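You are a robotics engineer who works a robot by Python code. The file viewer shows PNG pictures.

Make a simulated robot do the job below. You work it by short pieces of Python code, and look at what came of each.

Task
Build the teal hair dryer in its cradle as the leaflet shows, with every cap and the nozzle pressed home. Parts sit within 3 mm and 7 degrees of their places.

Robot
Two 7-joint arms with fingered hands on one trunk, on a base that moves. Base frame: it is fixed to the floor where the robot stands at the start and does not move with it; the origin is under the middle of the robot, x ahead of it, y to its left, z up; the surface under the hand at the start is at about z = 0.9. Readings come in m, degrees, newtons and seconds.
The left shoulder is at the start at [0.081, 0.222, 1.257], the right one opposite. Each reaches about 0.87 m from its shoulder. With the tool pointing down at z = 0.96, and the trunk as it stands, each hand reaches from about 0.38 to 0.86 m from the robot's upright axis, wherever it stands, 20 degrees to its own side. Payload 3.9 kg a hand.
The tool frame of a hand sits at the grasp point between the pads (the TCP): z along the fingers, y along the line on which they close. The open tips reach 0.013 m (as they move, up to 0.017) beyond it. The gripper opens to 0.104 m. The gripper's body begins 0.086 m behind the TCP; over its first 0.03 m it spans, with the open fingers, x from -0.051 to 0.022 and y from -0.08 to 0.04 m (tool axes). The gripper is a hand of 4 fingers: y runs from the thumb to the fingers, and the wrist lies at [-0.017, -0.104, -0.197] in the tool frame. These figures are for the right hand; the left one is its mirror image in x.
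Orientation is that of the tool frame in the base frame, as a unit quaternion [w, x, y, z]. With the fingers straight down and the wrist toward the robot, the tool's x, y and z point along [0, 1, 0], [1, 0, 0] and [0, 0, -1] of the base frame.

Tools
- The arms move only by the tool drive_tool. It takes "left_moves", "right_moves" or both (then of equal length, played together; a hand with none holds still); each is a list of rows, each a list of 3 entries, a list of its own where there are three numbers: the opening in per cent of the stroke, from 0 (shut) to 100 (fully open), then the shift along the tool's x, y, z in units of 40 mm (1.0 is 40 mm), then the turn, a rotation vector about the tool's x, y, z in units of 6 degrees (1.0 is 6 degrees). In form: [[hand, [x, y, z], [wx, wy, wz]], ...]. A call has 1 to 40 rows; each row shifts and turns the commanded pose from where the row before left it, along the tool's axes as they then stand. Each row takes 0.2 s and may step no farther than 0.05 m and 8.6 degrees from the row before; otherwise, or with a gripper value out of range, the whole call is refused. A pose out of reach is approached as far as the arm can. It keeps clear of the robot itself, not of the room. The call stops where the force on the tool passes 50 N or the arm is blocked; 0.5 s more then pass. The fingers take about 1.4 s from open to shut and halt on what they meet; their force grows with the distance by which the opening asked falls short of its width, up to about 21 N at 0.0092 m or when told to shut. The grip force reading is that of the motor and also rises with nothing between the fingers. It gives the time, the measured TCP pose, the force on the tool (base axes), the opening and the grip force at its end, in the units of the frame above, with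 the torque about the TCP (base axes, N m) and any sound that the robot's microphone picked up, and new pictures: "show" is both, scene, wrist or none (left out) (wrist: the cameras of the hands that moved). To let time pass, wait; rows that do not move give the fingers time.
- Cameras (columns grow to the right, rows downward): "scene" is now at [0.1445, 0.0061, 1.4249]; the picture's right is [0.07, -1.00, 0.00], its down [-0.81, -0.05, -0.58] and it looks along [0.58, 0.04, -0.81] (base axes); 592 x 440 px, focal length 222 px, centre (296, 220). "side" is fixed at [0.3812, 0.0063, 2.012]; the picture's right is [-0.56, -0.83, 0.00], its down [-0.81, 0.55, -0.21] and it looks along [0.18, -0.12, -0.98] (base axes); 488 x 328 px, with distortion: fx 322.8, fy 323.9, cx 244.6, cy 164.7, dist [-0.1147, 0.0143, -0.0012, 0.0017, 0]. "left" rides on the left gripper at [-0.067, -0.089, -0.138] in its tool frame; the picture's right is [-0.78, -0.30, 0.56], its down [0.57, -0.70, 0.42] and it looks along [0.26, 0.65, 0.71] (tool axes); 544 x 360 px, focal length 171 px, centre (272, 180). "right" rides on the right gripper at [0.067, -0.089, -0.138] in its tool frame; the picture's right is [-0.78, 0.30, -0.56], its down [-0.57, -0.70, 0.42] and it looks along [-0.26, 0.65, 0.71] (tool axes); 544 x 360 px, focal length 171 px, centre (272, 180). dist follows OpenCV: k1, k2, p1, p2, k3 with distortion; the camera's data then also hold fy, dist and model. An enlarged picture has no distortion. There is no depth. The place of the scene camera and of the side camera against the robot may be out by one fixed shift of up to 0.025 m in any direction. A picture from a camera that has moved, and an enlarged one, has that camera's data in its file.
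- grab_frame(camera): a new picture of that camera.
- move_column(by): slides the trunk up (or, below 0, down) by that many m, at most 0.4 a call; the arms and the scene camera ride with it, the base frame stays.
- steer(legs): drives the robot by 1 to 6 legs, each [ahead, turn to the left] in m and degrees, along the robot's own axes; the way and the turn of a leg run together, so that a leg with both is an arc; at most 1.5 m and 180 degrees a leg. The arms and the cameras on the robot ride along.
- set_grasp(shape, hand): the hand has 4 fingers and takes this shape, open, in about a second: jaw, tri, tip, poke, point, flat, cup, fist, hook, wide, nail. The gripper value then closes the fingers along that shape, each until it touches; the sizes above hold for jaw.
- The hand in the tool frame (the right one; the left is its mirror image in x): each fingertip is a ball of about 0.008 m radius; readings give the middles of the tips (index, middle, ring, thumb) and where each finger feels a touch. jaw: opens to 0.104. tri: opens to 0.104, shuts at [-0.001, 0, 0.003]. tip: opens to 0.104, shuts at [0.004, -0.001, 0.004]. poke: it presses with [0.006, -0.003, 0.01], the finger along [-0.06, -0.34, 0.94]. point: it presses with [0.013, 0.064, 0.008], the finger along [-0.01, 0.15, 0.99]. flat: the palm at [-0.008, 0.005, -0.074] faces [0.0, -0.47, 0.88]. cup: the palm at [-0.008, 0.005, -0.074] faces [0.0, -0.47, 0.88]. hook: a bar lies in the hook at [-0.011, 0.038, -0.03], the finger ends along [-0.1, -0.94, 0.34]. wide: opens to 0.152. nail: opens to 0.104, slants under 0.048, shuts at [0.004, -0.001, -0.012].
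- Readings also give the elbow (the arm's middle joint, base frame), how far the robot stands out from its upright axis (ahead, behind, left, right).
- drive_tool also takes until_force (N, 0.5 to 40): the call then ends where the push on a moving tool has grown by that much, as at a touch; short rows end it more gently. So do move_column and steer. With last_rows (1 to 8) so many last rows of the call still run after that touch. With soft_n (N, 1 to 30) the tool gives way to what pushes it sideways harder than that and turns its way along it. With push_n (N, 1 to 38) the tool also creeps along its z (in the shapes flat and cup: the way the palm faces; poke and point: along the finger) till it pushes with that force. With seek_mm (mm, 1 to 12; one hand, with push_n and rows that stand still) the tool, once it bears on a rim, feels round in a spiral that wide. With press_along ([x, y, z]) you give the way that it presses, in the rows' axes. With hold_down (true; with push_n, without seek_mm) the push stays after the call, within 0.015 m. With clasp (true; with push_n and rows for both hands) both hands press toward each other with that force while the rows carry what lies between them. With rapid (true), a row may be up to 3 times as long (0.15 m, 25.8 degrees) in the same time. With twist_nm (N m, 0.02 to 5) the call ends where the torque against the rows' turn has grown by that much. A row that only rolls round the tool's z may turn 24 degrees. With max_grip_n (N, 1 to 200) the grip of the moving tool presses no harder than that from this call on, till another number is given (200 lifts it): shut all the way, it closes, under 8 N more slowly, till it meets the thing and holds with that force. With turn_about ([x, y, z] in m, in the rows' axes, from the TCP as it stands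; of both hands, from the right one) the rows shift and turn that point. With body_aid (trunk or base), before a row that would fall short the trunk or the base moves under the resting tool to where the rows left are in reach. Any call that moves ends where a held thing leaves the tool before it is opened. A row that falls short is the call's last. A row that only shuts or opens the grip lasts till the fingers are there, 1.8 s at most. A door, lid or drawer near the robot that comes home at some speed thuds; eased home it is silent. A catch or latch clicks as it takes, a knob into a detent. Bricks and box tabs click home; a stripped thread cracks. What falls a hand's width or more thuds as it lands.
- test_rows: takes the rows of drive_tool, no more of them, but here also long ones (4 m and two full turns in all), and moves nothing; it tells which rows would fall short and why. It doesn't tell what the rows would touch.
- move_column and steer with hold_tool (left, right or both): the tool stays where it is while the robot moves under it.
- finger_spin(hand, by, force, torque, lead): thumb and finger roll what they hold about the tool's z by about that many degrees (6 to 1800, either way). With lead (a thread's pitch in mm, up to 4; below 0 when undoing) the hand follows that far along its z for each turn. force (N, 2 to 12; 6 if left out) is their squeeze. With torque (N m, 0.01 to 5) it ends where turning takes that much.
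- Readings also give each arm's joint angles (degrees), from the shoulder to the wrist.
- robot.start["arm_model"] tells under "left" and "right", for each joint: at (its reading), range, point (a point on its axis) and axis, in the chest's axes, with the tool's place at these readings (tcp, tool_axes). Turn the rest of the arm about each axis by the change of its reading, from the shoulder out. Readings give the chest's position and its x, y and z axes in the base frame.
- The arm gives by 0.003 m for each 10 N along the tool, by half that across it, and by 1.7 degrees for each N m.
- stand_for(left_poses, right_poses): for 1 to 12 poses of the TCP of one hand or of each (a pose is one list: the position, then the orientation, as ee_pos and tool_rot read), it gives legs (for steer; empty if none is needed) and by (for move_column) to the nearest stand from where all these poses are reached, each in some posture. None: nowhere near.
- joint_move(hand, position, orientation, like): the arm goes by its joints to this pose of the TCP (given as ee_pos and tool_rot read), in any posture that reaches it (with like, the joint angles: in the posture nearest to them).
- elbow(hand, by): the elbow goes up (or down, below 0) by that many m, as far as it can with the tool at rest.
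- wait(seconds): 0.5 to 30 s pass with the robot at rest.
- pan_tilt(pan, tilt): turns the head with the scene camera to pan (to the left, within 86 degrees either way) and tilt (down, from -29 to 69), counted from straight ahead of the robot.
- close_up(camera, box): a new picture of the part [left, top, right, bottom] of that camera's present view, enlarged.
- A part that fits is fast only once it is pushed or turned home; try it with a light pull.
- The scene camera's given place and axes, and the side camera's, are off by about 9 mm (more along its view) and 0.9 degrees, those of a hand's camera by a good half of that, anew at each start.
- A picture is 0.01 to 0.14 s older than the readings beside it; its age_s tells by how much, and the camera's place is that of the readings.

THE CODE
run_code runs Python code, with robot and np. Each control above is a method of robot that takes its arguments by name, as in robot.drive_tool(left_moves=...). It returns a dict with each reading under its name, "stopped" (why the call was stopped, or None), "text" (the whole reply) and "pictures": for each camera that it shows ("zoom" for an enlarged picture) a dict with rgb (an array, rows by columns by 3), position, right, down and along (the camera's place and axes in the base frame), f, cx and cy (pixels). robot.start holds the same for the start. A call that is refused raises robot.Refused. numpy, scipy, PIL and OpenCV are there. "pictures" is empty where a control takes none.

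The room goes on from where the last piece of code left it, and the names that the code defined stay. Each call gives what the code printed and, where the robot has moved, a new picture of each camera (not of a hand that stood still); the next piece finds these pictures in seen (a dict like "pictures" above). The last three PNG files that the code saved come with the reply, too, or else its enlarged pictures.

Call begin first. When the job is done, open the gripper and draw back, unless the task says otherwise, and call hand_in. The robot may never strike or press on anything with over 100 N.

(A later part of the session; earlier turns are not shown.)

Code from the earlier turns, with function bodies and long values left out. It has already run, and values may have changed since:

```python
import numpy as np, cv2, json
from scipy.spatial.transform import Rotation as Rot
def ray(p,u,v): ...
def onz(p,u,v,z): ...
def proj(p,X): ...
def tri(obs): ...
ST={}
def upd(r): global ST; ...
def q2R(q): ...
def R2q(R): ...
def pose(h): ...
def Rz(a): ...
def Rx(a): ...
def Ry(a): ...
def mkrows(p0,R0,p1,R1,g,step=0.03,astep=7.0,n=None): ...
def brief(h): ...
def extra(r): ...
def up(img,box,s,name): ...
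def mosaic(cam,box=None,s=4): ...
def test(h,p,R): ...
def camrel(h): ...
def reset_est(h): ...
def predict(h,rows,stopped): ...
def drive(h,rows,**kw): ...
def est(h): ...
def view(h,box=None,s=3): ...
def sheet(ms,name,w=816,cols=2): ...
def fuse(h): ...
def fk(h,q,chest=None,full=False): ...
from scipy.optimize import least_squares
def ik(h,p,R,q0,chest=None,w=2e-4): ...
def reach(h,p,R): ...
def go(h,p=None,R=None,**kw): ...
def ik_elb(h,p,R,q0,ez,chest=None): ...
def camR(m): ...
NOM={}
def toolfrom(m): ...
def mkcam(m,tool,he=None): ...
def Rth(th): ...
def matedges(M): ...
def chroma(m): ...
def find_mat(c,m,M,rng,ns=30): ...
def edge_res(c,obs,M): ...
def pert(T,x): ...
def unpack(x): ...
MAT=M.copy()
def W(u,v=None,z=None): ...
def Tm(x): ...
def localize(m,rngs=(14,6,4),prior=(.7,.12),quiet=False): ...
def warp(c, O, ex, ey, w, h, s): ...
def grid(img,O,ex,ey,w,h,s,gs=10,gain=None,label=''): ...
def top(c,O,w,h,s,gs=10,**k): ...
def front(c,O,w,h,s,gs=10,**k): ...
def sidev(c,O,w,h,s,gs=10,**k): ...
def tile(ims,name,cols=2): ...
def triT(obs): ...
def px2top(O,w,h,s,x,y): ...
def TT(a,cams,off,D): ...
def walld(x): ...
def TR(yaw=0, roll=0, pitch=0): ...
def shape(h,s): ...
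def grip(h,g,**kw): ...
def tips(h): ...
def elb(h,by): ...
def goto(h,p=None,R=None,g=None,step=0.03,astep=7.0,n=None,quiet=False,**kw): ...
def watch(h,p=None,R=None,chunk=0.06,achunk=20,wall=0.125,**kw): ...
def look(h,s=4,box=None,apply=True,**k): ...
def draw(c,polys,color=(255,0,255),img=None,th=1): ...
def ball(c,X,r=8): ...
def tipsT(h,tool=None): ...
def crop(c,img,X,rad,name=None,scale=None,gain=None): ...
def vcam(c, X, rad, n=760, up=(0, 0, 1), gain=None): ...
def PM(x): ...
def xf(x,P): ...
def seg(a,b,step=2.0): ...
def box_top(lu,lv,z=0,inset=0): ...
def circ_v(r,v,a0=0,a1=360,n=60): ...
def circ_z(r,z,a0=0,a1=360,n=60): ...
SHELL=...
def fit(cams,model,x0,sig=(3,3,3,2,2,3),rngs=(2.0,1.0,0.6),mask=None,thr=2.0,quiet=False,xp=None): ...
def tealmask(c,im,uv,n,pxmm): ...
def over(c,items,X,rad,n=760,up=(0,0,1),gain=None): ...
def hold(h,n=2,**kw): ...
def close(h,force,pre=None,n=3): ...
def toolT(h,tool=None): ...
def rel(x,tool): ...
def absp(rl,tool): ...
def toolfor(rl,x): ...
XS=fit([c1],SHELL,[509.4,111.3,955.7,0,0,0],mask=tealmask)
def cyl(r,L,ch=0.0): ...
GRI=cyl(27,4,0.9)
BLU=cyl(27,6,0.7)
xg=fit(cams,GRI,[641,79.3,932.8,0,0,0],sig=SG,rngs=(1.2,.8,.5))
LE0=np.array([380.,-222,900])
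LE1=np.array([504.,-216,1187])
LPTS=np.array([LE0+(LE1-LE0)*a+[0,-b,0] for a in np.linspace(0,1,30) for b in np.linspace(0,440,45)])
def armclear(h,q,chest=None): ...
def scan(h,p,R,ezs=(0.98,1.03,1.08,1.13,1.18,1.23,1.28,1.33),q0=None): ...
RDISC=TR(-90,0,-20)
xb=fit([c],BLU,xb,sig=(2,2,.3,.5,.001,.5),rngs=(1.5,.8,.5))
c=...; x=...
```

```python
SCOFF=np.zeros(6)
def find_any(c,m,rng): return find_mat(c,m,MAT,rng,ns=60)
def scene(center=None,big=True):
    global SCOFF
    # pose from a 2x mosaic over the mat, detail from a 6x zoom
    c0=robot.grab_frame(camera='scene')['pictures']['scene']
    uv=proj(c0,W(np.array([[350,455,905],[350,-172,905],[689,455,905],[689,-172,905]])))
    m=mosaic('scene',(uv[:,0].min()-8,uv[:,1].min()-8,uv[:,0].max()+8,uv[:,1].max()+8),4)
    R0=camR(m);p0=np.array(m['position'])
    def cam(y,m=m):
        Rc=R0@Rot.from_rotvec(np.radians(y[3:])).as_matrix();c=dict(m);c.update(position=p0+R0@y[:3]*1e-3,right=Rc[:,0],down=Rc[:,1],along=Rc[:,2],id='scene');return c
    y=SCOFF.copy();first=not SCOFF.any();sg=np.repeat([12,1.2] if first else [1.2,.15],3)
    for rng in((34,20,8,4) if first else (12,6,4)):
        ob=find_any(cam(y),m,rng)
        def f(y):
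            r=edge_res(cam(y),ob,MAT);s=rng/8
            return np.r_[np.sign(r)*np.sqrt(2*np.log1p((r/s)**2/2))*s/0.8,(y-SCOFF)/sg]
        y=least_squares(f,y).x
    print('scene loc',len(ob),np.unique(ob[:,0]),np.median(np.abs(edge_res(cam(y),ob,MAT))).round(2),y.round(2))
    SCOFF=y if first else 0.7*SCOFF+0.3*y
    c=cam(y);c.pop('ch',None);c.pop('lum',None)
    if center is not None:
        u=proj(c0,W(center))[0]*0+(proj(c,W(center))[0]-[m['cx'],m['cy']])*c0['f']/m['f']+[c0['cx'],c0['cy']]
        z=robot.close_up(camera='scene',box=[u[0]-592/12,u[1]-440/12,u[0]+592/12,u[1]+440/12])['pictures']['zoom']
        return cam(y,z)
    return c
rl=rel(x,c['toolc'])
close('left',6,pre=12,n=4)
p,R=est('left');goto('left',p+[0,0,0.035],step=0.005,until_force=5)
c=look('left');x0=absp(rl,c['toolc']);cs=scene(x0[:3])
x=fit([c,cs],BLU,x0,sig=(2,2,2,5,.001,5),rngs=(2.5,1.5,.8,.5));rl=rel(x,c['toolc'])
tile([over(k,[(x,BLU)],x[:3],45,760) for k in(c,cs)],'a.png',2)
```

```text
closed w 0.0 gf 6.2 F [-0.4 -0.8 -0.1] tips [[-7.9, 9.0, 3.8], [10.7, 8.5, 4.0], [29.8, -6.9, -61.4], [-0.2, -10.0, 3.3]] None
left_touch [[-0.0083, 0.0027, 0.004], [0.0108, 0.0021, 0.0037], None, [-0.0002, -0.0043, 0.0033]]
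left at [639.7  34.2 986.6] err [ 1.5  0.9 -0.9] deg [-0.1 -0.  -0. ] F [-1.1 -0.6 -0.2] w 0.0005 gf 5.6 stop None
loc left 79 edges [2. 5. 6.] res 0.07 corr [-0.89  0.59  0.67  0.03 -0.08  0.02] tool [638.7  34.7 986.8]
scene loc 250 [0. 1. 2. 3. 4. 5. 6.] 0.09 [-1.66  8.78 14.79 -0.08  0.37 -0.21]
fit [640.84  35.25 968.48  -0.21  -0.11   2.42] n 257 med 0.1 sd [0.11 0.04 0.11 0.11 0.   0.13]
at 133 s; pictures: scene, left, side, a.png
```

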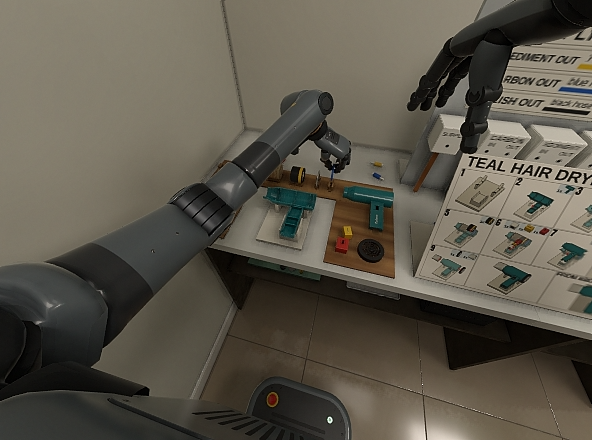

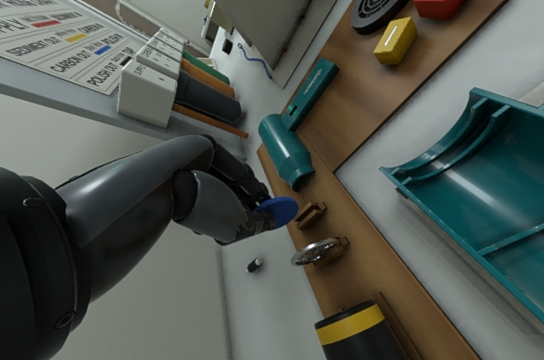

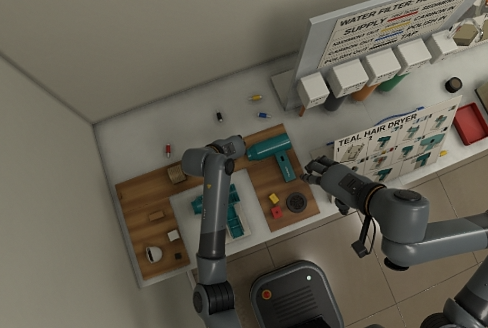

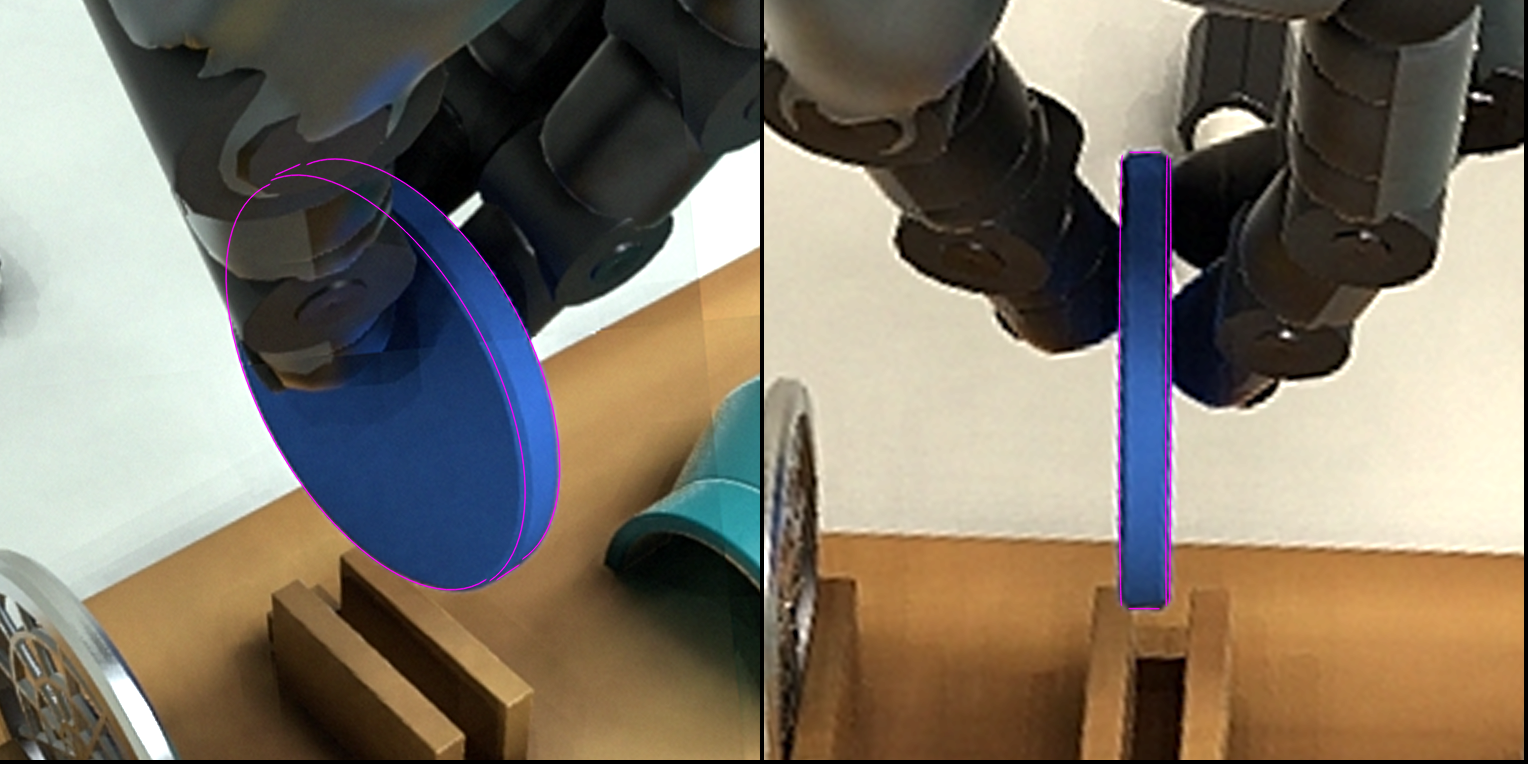

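```python
def inshell(l,XS_=None,rot=(0,0,0)):
    X=XS if XS_ is None else XS_
    R=PM(X)[1]@Rot.from_rotvec(np.radians(rot)).as_matrix()
    return np.r_[xf(X,l),np.degrees(Rot.from_matrix(R).as_rotvec())]
def toshell(x,XS_=None):
    t,R=PM(XS if XS_ is None else XS_);t2,R2=PM(x)
    return np.r_[R.T@(t2-t),np.degrees(Rot.from_matrix(R.T@R2).as_rotvec())]
def measure(h,model,sig=(2,2,2,3,.001,3),rngs=(1.5,.8,.5),shell=True,use_scene=True,rad=50,name='a.png',extra_cams=(),mask=None):
    global rl,XS,c,cs,x
    c=look(h);x0=absp(rl,c['toolc']);cams=[c]+list(extra_cams)
    if use_scene: cs=scene(x0[:3]);cams.append(cs)
    x=fit(cams,model,x0,sig=sig,rngs=rngs,mask=mask);rl=rel(x,c['toolc']);items=[(x,model)]
    if shell:
        XS=fit(cams,SHELL,XS,sig=(1,1,.3,.2,.2,.7),rngs=(1.2,.8,.5),mask=tealmask);items.append((XS,SHELL));print('in shell',toshell(x).round(2))
    tile([over(k,items,x[:3]-[0,0,8],rad,760) for k in cams],name,2)
XS=np.array([509.1,111.1,955.7,0,0,-0.25])
p,R=est('left');goto('left',p+[0,0,0.035],step=0.01)
p,R=toolfor(rl,inshell([0,-31.4,48]));watch('left',p,R,chunk=0.04,step=0.02)
p,R=toolfor(rl,inshell([0,-31.4,24]));watch('left',p,R,step=0.006,until_force=3)
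measure('left',BLU)
```

```text
left at [ 639.1   34.8 1021.7] err [ 2.4  0.4 -0.9] deg [-0.1  0.1  0.1] F [-0.4  0.2 -0.4] w 0.0005 gf 5.9 stop None
left at [ 506.6   79.2 1022.2] err [-1.1 -0.3  0.7] deg [ 0.2  0.1 -0.2] F [ 0.5  0.9 -0.2] w 0.0005 gf 5.8 stop None
   q [33.6, 27.1, -15.7, 104.6, 62.3, -87.9, -57.0] elbow [ 168.  307. 1056.] wall 0.168 chest z 1.252 out [0.633, 0.241, 0.402, 0.509]
left at [507.  79. 998.] err [ 0.8 -1.3 -0.4] deg [ 0.2  0.2 -0.2] F [-0.2 -0.6 -0.1] w 0.0005 gf 5.7 stop None
   q [31.8, 26.8, -16.8, 103.4, 61.4, -85.5, -58.9] elbow [ 159.  304. 1048.] wall 0.171 chest z 1.252 out [0.634, 0.241, 0.402, 0.509]
loc left 92 edges [3. 5. 6.] res 0.04 corr [ 0.01  0.53  0.23 -0.08  0.03 -0.06] tool [507.2  79.1 998.3]
scene loc 296 [0. 1. 2. 3. 4. 5. 6.] 0.09 [-1.49  9.06 14.72 -0.06  0.35 -0.22]
fit [509.26  79.79 980.29   0.58   0.09  -0.45] n 220 med 0.14 sd [0.1  0.06 0.11 0.15 0.   0.17]
fit [509.38 110.73 955.59  -0.09  -0.26  -0.29] n 895 med 0.15 sd [0.07 0.04 0.08 0.06 0.06 0.03]
in shell [  0.14 -30.97  24.66   0.67   0.34  -0.16]
at 139 s; pictures: scene, left, side, a.png
```

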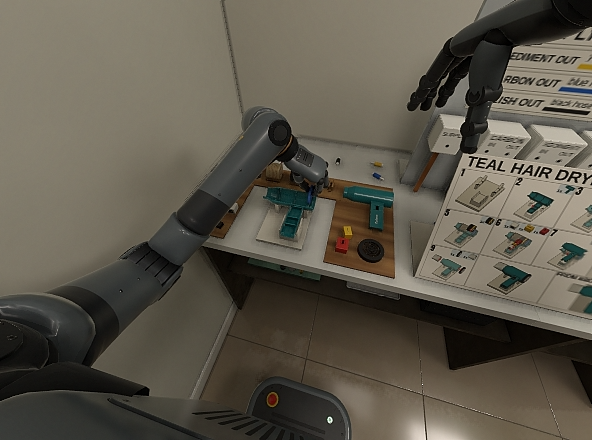

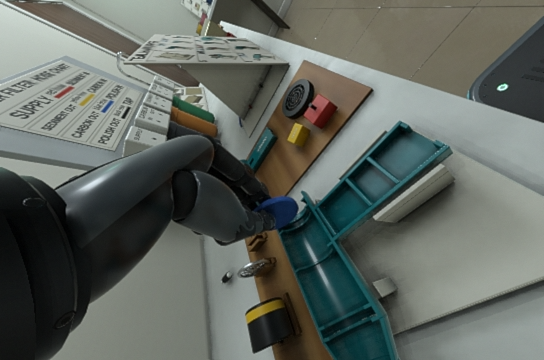

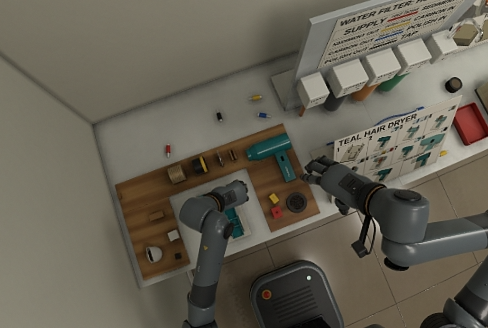

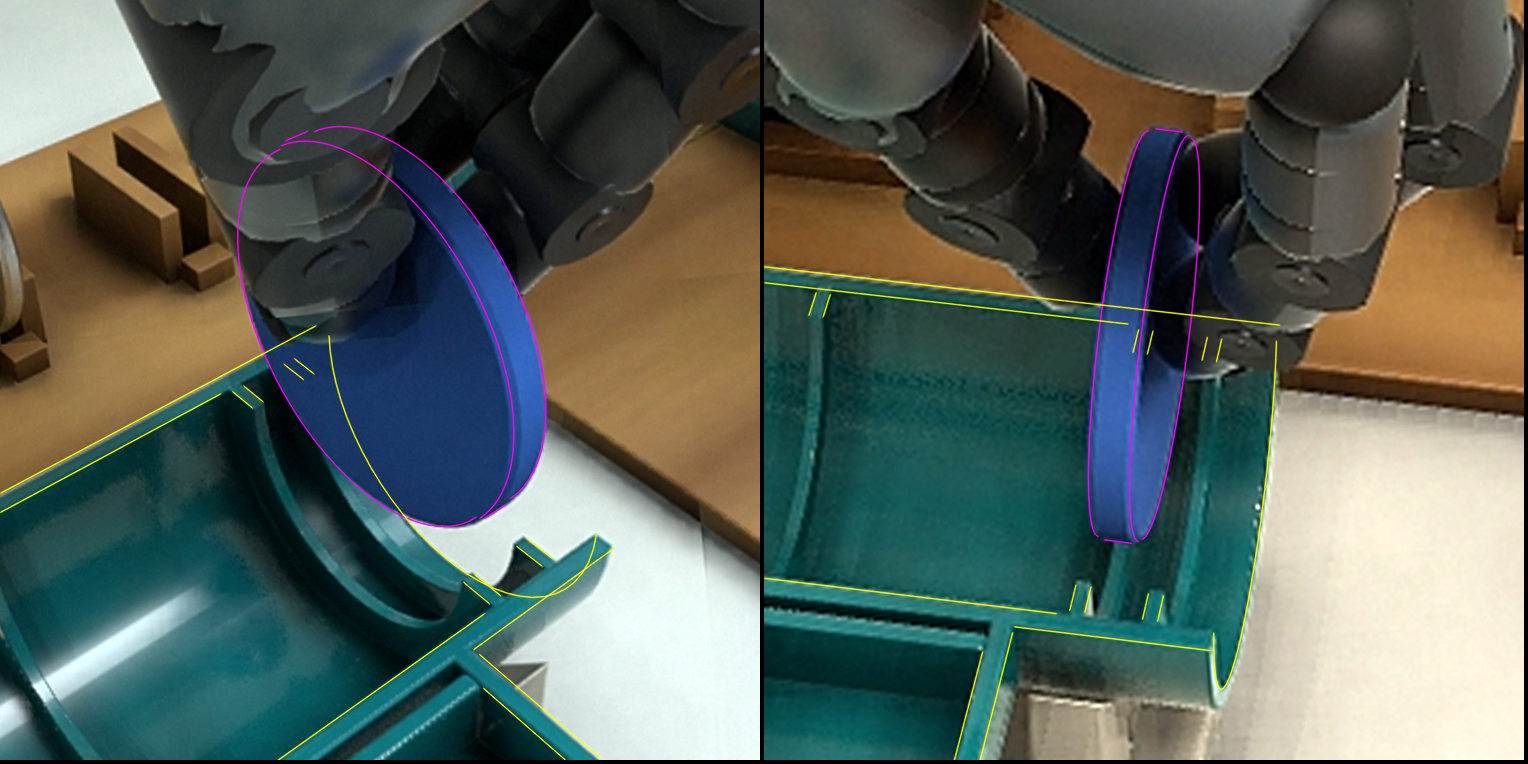

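```python
p,R=toolfor(rl,inshell([0,-31.4,8]));r=goto('left',p,R,step=0.0015,until_force=2.5)
measure('left',BLU,use_scene=True)
if not r['stopped']:
    p,R=toolfor(rl,inshell([0,-31.4,-3.5]));r=goto('left',p,R,step=0.001,until_force=2.5)
    measure('left',BLU,use_scene=True)
```

```text
left at [507.2  78.8 981.5] err [ 0.9 -0.  -0.7] deg [-0.2  0.2  0.3] F [0.3 0.4 0.7] w 0.0005 gf 5.8 stop None
loc left 67 edges [3. 5. 6.] res 0.05 corr [-0.2   0.18  0.06 -0.09  0.15  0.08] tool [506.5  78.8 981.6]
scene loc 300 [0. 1. 2. 3. 4. 5. 6. 7.] 0.08 [-1.74  8.84 14.75 -0.08  0.38 -0.22]
fit [508.42  79.38 963.49  -0.43  -0.03  -0.07] n 219 med 0.13 sd [0.1  0.05 0.11 0.14 0.   0.17]
fit [509.63 110.66 955.82  -0.19  -0.23  -0.36] n 854 med 0.17 sd [0.08 0.04 0.08 0.06 0.05 0.03]
in shell [ -0.99 -31.32   7.57  -0.25   0.2    0.29]
left at [507.6  78.6 970.8] err [ 1.2 -0.   1.8] deg [ 0.3 -0.4 -0. ] F [0.7 0.9 2.5] w 0.0 gf 6.3 stop None
loc left 67 edges [3. 5. 6.] res 0.05 corr [ 0.78 -0.1   0.79  0.09 -0.2  -0.02] tool [508.4  78.4 972.3]
scene loc 304 [0. 1. 2. 3. 4. 5. 6. 7.] 0.08 [-2.02  8.87 14.86 -0.08  0.39 -0.23]
fit [510.7   79.56 954.54  -0.21  -0.53  -0.73] n 211 med 0.19 sd [0.12 0.06 0.13 0.18 0.   0.17]
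fit [510.14 110.89 955.78  -0.14   0.33  -0.19] n 790 med 0.14 sd [0.08 0.04 0.08 0.06 0.05 0.03]
in shell [  0.68 -31.32  -1.31  -0.07  -0.85  -0.54]
at 145 s; pictures: scene, left, side, a.png
```

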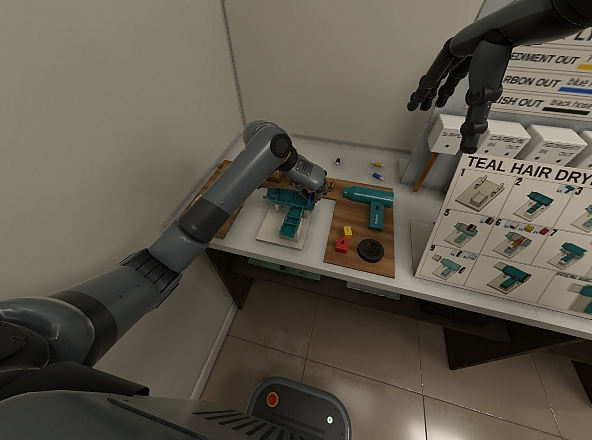

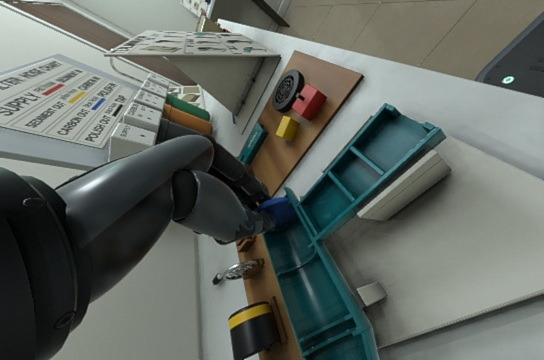

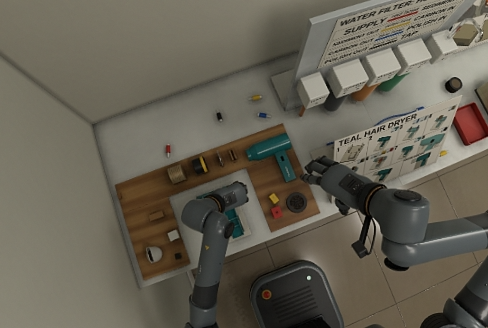

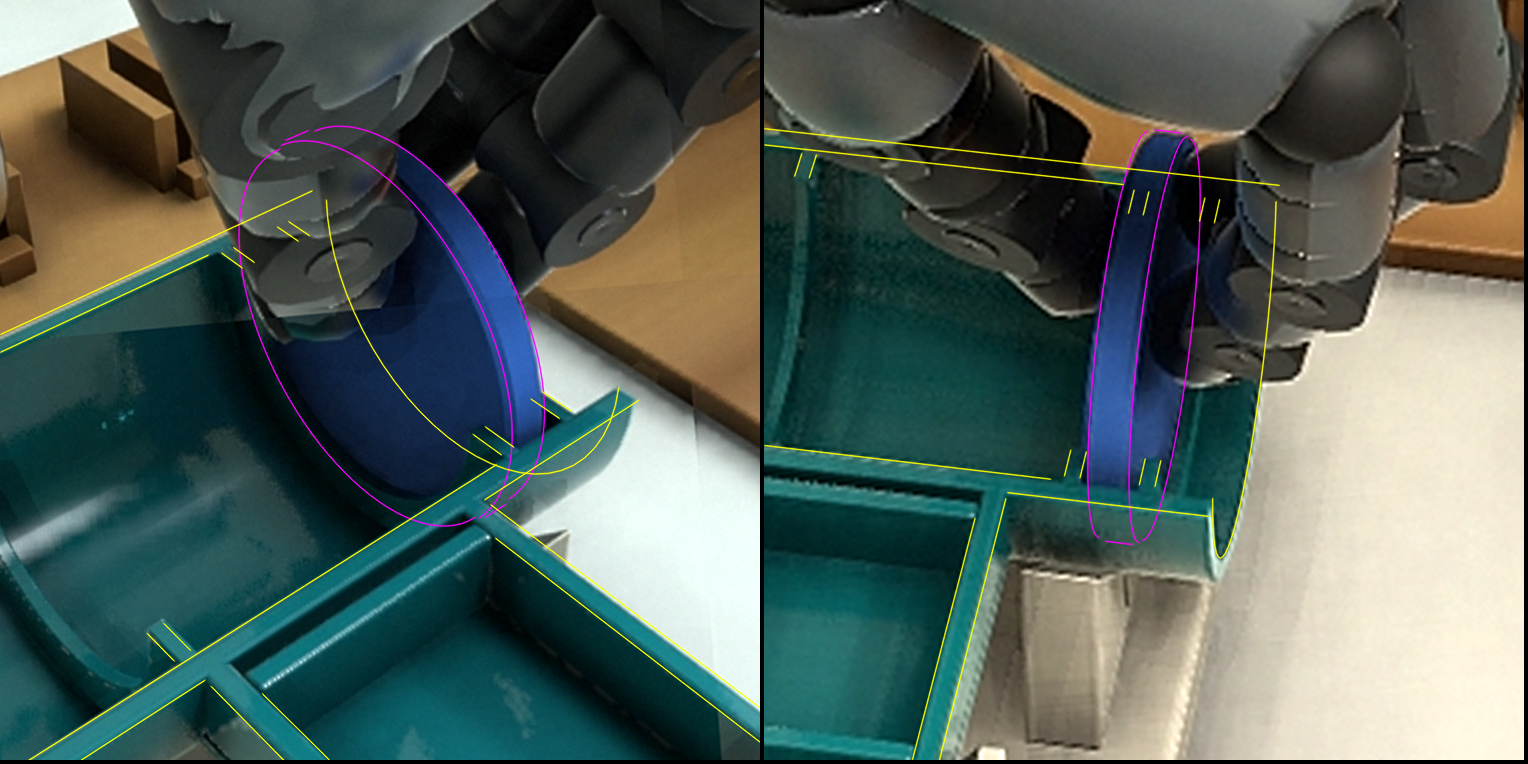

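```python
p,R=est('left');goto('left',p+[0,0,0.0008])
grip('left',10);grip('left',20);hold('left',1)
p,R=est('left');goto('left',p+[0,0,0.05],step=0.008,until_force=3)
c=look('left');cs=scene(xf(XS,[0,0,0]));XS=fit([c,cs],SHELL,XS,sig=(1,1,.3,.2,.2,.7),rngs=(1.2,.8,.5),mask=tealmask)
x=fit([c,cs],BLU,inshell([0,-31.4,-0.8]),sig=(1,1,1,2,.001,2),rngs=(1.2,.8,.5));print(toshell(x).round(2))
watch('left',W(630,80,1015),RDISC,chunk=0.05)
go('left',W(638.3,80.1,975),RDISC,step=0.01)
c=look('left');x=fit([c],GRI,xg,sig=(2,2,.3,.5,.001,.5),rngs=(1.5,.8,.5))
if np.abs(x-xg)[:2].max()<1.2:
    go('left',W(638.3,80.0,951.5),RDISC,step=0.004,until_force=3)
    c=look('left');x=fit([c],GRI,xg,sig=(2,2,.3,.5,.001,.5),rngs=(1.5,.8,.5))
print(tipsT('left'))
tile([over(c,[(x,GRI)],(640,85,945),60,900)],'a.png',1)
```

```text
left at [508.4  78.5 973. ] err [ 0.   0.2 -0.9] deg [-0.  -0.1  0.1] F [0.3 0.1 2.2] w 0.0 gf 6.0 stop None
left at [ 508.4   78.8 1022.4] err [ 0.3  2.  -1.9] deg [0.1 0.1 0. ] F [ 0.7 -0.6 -0.2] w 0.0186 gf 0.0 stop None
loc left 127 edges [2. 3. 5. 6.] res 0.07 corr [-2.48  1.36 -1.39 -0.16  0.07 -0.09] tool [ 505.3   79.4 1021.2]
scene loc 302 [0. 1. 2. 3. 4. 5. 6.] 0.08 [-1.48  9.12 14.72 -0.06  0.35 -0.22]
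fit [509.91 111.01 955.46  -0.1   -0.16  -0.25] n 829 med 0.15 sd [0.08 0.04 0.08 0.06 0.06 0.03]
fit [509.    79.56 955.15   0.72  -0.16  -0.88] n 241 med 0.14 sd [0.11 0.04 0.12 0.14 0.   0.14]
[ -0.77 -31.45  -0.36   0.82   0.    -0.63]
left at [ 630.1   79.8 1014.4] err [ 0.4 -0.7 -1.9] deg [-0.  -0.2 -0.2] F [-0.6 -0.   0.2] w 0.0186 gf 0.0 stop None
   q [54.3, 22.1, -18.1, 66.6, 64.0, -79.2, -70.1] elbow [ 243.  253. 1127.] wall 0.222 chest z 1.2517 out [0.759, 0.241, 0.354, 0.51]
left at [638.6  80.4 975.2] err [1.2 1.  0.8] deg [-0.  -0.2 -0.2] F [-0.5 -1.   0.8] w 0.0186 gf 0.0 stop None
   q [54.5, 20.4, -19.2, 59.9, 64.1, -75.1, -74.9] elbow [0.2905, 0.1853, 1.1219] chest z 1.2517
loc left 62 edges [2. 5. 6.] res 0.11 corr [-0.83  0.72  0.55 -0.02 -0.18  0.02] tool [638.   80.9 975.7]
fit [639.9   80.23 933.5   -0.49  -0.    -0.1 ] n 103 med 0.18 sd [0.24 0.21 0.28 0.28 0.   0.24]
left at [638.5  80.  951.1] err [ 1.  -0.1 -2. ] deg [-0.2  0.4  0.1] F [-0.8 -0.6  0.1] w 0.0186 gf 0.0 stop None
   q [53.8, 19.4, -19.6, 57.0, 64.2, -73.2, -77.1] elbow [0.2887, 0.1839, 1.12] chest z 1.2517
loc left 58 edges [2. 3. 5. 6.] res 0.1 corr [-1.56  0.71  0.34 -0.05  0.04 -0.07] tool [637.1  80.7 951. ]
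fit [640.08  79.85 933.56  -0.11  -0.    -0.17] n 65 med 0.13 sd [0.32 0.32 0.28 0.42 0.   0.36]
[[ 631.3265   62.7489  944.5555]
 [ 648.9623   62.536   950.4794]
 [ 646.6239   87.7603 1011.6438]
 [ 638.5665   99.646   948.133 ]]
at 157 s; pictures: scene, left, side, a.png
```

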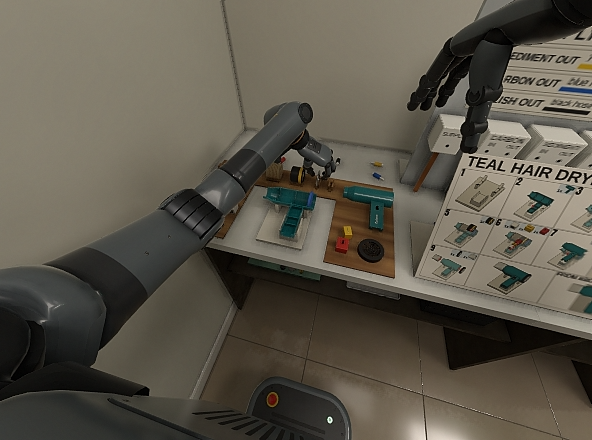

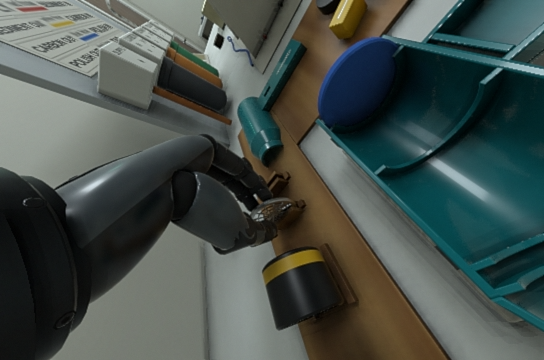

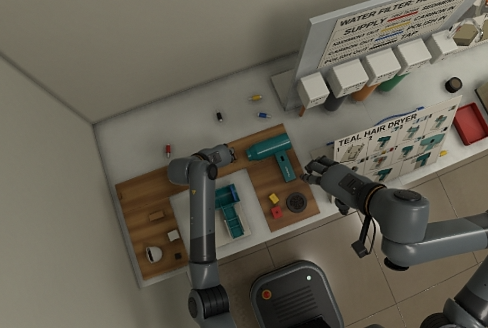

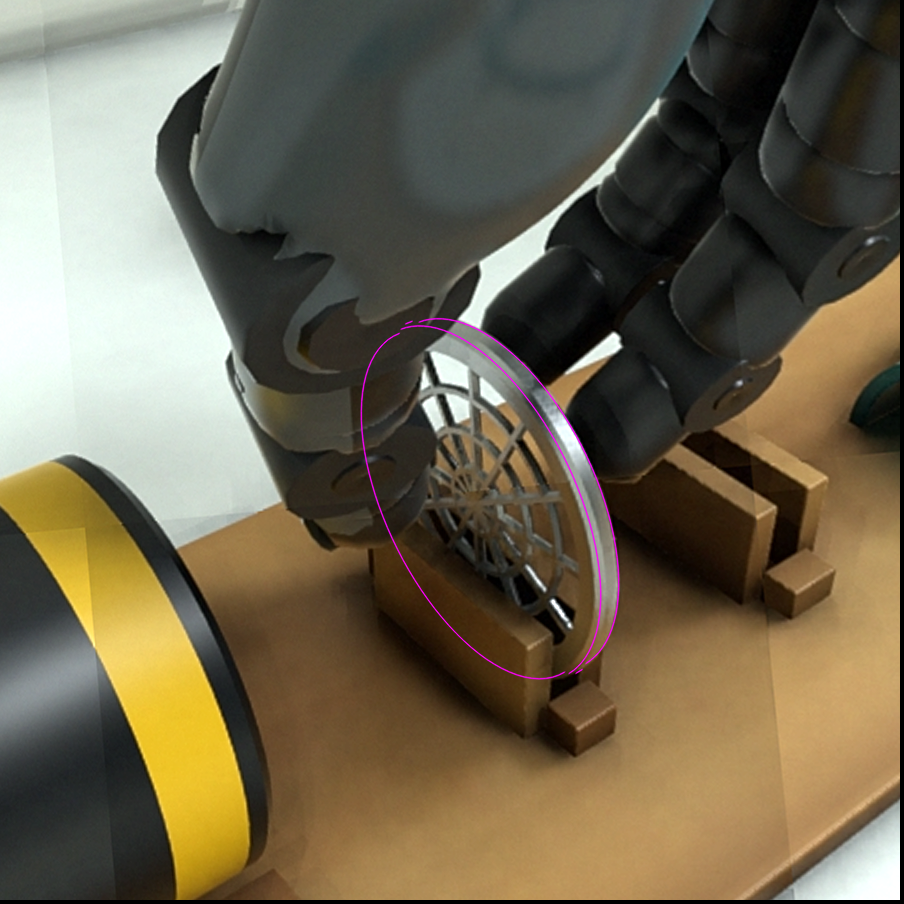

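```python
goto('left',W(638.0,79.6,951.3),RDISC)
rl=rel(xg,est('left'))
close('left',6,pre=12,n=4)
p,R=est('left');goto('left',p+[0,0,0.035],step=0.005,until_force=5)
measure('left',GRI,sig=(2,2,2,5,.001,5),rngs=(2.2,1.3,.8,.5),shell=False,rad=45)
```

```text
left at [638.2  79.6 951.2] err [ 1.  -0.1 -0.7] deg [-0.2  0.4 -0.1] F [-0.4 -0.2  0. ] w 0.0186 gf 0.1 stop None
closed w 0.0002 gf 5.6 F [-0.9 -0.3  0.1] tips [[-8.1, 6.7, 3.7], [11.1, 7.2, 3.5], [30.0, -6.6, -60.8], [-0.5, -9.3, 2.3]] None
left_touch [[-0.0073, 0.001, 0.0039], [0.0109, 0.001, 0.0042], None, [0.0001, -0.0026, 0.0025]]
left at [638.8  79.5 985.8] err [ 1.9 -0.2 -0.7] deg [0.  0.  0.3] F [ 0.7  0.6 -0.1] w 0.0002 gf 5.8 stop None
loc left 96 edges [2. 3. 5. 6.] res 0.07 corr [-0.75  1.2   0.46 -0.05 -0.05  0.2 ] tool [638.2  79.9 986.5]
scene loc 306 [0. 1. 2. 3. 4. 5. 6.] 0.08 [-1.52  9.01 14.77 -0.06  0.36 -0.22]
fit [640.34  81.09 968.97   1.84   0.09   0.04] n 195 med 0.12 sd [0.12 0.05 0.12 0.14 0.   0.16]
at 162 s; pictures: scene, left, side, a.png
```

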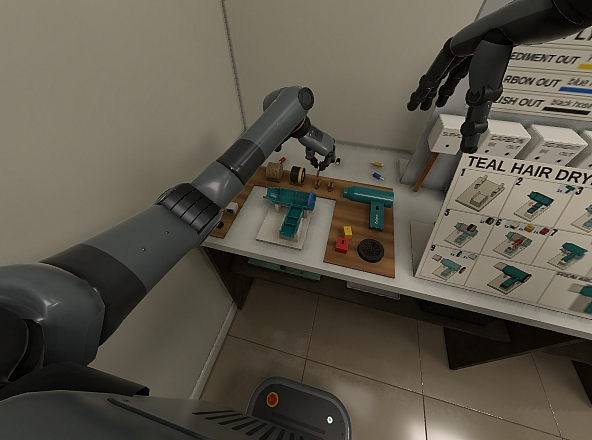

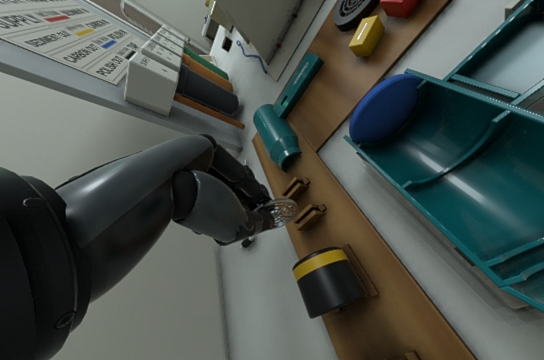

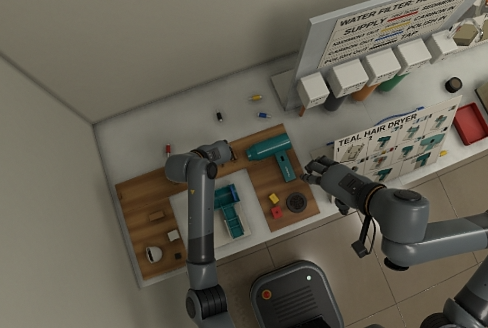

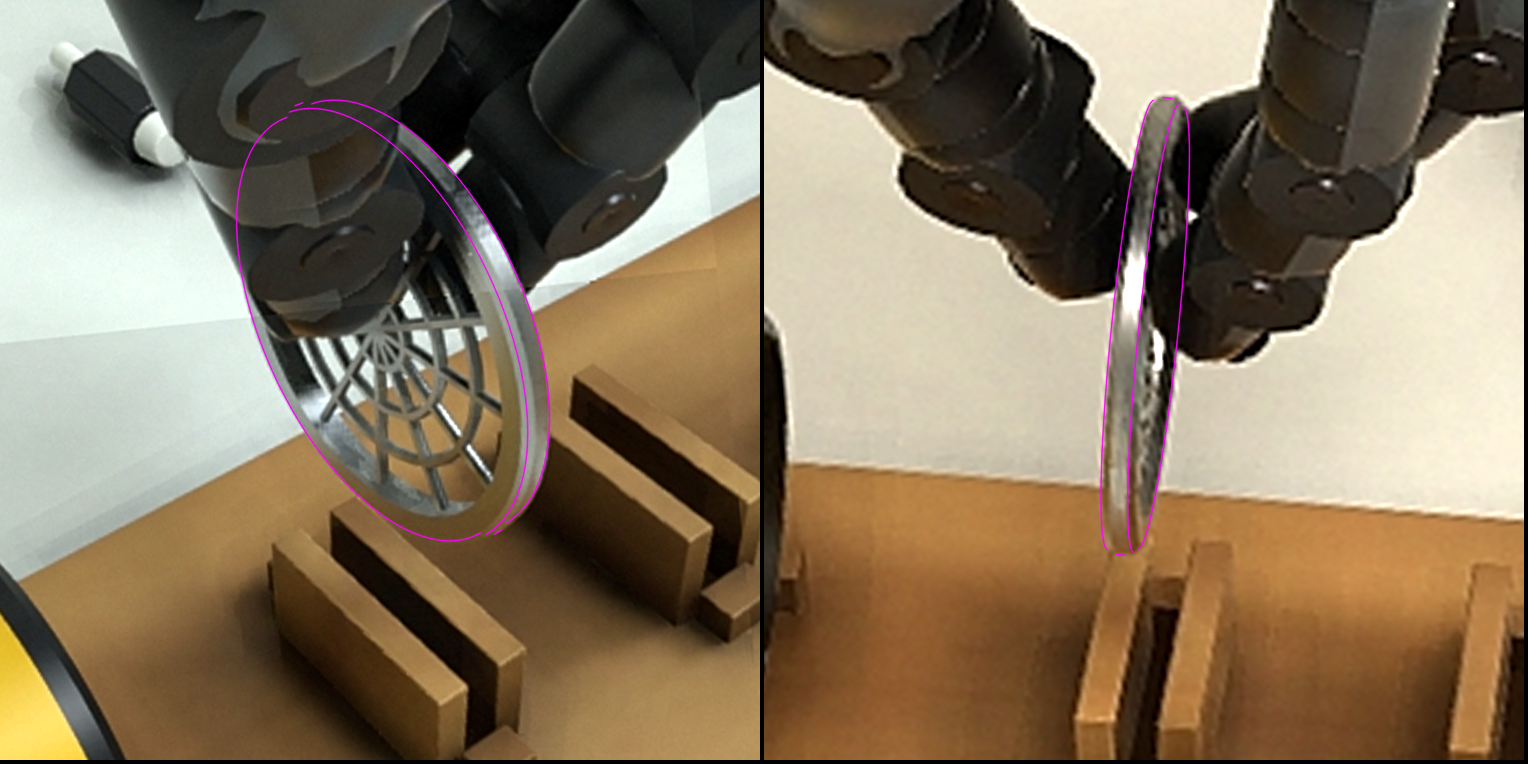

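```python
p,R=est('left');goto('left',p+[0,0,0.04],step=0.01)
p,R=toolfor(rl,inshell([100,71.15,52]));watch('left',p,R,chunk=0.04,step=0.02)
p,R=toolfor(rl,inshell([0,71.15,48]));watch('left',p,R,chunk=0.03,step=0.02)
p,R=toolfor(rl,inshell([0,71.15,24]));watch('left',p,R,step=0.006,until_force=3)
measure('left',GRI)
```

```text
left at [ 638.5   80.  1026.4] err [ 1.7  0.5 -0.7] deg [ 0.1  0.  -0. ] F [ 0.8 -0.2  0. ] w 0.0002 gf 6.2 stop None
left at [ 608.2  181.2 1025.2] err [ 1.9 -0.4 -0.1] deg [ 0.1 -0.3 -0.2] F [-0.4 -0.1  0.4] w 0.0002 gf 5.9 stop None
   q [47.4, 31.1, -9.9, 73.2, 70.5, -85.8, -75.5] elbow [ 218.  309. 1115.] wall 0.166 chest z 1.2517 out [0.735, 0.241, 0.405, 0.509]
left at [ 508.   181.7 1020.8] err [ 1.  -0.  -0.6] deg [ 0.   0.2 -0.2] F [-0.6 -0.6 -0.3] w 0.0002 gf 6.0 stop None
   q [28.1, 34.6, -4.8, 103.1, 71.2, -89.5, -64.7] elbow [ 140.  348. 1057.] wall 0.127 chest z 1.2517 out [0.635, 0.241, 0.445, 0.509]
left at [508.  181.7 996.5] err [ 0.7  0.3 -2.6] deg [ 0.   0.2 -0.3] F [-0.6 -0.1  0. ] w 0.0002 gf 5.7 stop None
   q [26.3, 33.9, -5.9, 101.9, 70.2, -87.3, -66.9] elbow [ 135.  346. 1054.] wall 0.129 chest z 1.2517 out [0.636, 0.241, 0.443, 0.509]
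loc left 110 edges [1. 2. 3. 5. 6.] res 0.15 corr [ 0.4   0.02  0.03  0.1   0.02 -0.08] tool [508.4 181.8 996.2]
scene loc 372 [0. 1. 2. 3. 4. 5. 6. 7.] 0.09 [-1.28  9.25 14.78 -0.05  0.34 -0.22]
fit [510.18 182.83 978.95  -0.02  -0.04   0.4 ] n 224 med 0.17 sd [0.1  0.06 0.1  0.17 0.   0.18]
fit [509.67 110.87 955.75  -0.     0.28  -0.03] n 788 med 0.12 sd [0.07 0.04 0.06 0.06 0.05 0.04]
in shell [ 0.36 71.96 23.22 -0.02 -0.32  0.43]
at 171 s; pictures: scene, left, side, a.png
```

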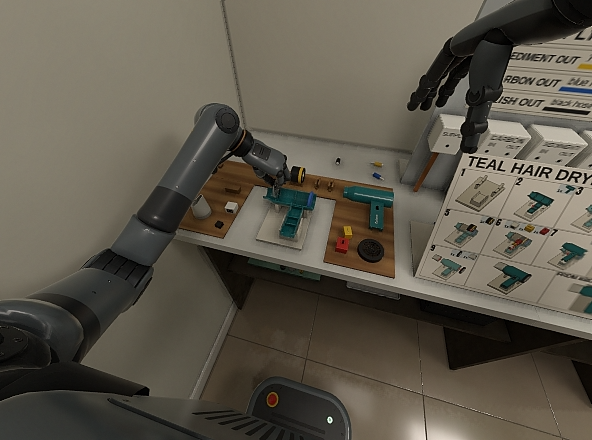

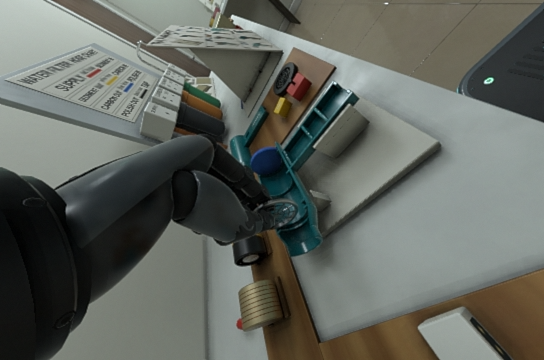

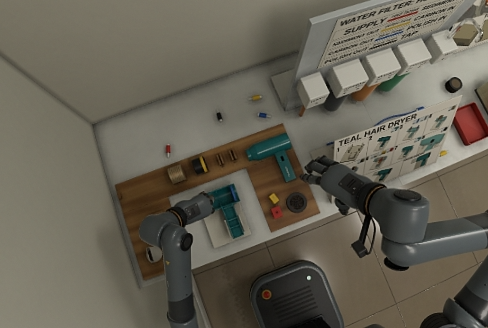

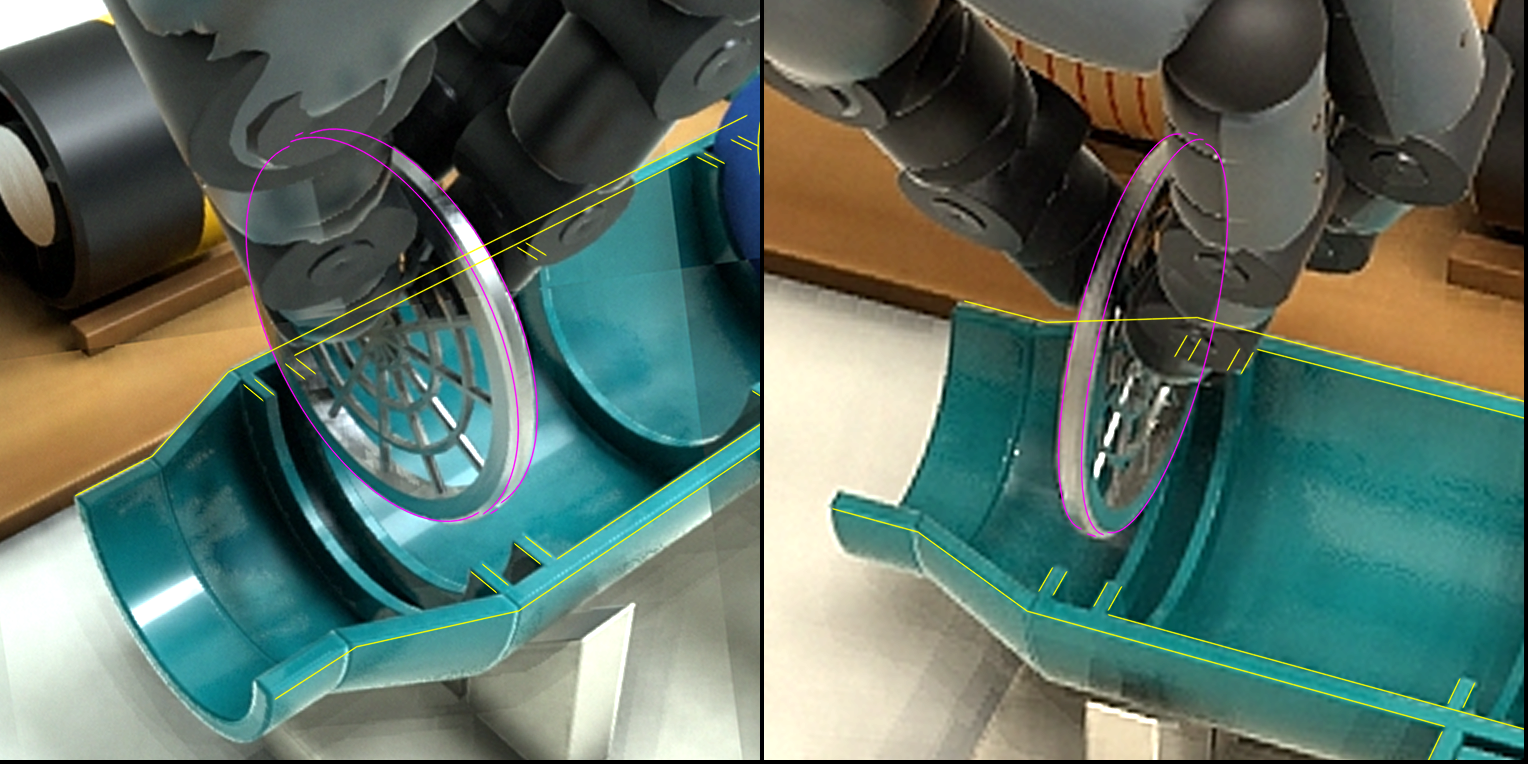

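```python
p,R=toolfor(rl,inshell([0,71.1,19]));r=goto('left',p,R,step=0.0015,until_force=2.5)
p,R=toolfor(rl,inshell([0,71.1,8]));r=goto('left',p,R,step=0.0012,until_force=2.5)
measure('left',GRI)
if not r['stopped']:
    p,R=toolfor(rl,inshell([0,71.1,-2.5]));r=goto('left',p,R,step=0.001,until_force=2.0)
    measure('left',GRI)
```

```text
left at [508.2 181.  992.1] err [0.5 0.3 0.6] deg [-0.1 -0.3  0.3] F [-0.5 -0.2 -0.2] w 0.0002 gf 5.7 stop None
left at [508.  180.8 980.9] err [ 0.2 -0.9 -0.5] deg [-0.1 -0.3  0.3] F [ 0.2  0.4 -0.3] w 0.0002 gf 6.3 stop None
loc left 106 edges [1. 2. 3. 5. 6.] res 0.31 corr [ 1.13  0.27 -0.9  -0.29 -0.31  0.27] tool [508.2 180.9 979.8]
scene loc 338 [0. 1. 2. 3. 4. 5. 6.] 0.08 [-1.63  9.1  14.79 -0.06  0.37 -0.23]
fit [510.09 182.21 962.59   1.41  -0.24   0.32] n 213 med 0.12 sd [0.1  0.05 0.09 0.15 0.   0.17]
fit [509.8  110.86 955.64   0.08   0.44  -0.09] n 655 med 0.15 sd [0.1  0.05 0.09 0.07 0.07 0.05]
in shell [ 0.13 71.36  6.86  1.33 -0.68  0.42]
left at [508.  181.3 970.6] err [-1.7  1.1  0.8] deg [ 0.2  0.6 -0.1] F [-0.4 -0.1 -0.3] w 0.0002 gf 6.0 stop None
loc left 82 edges [1. 2. 3. 6.] res 0.35 corr [ 2.26 -0.79 -2.84  0.27 -0.48 -0.04] tool [510.1 180.8 968.4]
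scene loc 333 [0. 1. 2. 3. 4. 5. 6.] 0.07 [-1.71  9.01 14.77 -0.07  0.37 -0.23]
fit [510.96 182.29 952.06   0.03   0.48  -1.25] n 172 med 0.19 sd [0.12 0.07 0.11 0.19 0.   0.25]
fit [509.63 111.02 955.38  -0.15   0.14  -0.06] n 619 med 0.15 sd [0.1  0.05 0.1  0.08 0.06 0.05]
in shell [ 1.26 71.28 -3.13  0.18  0.34 -1.19]
at 177 s; pictures: scene, left, side, a.png
```

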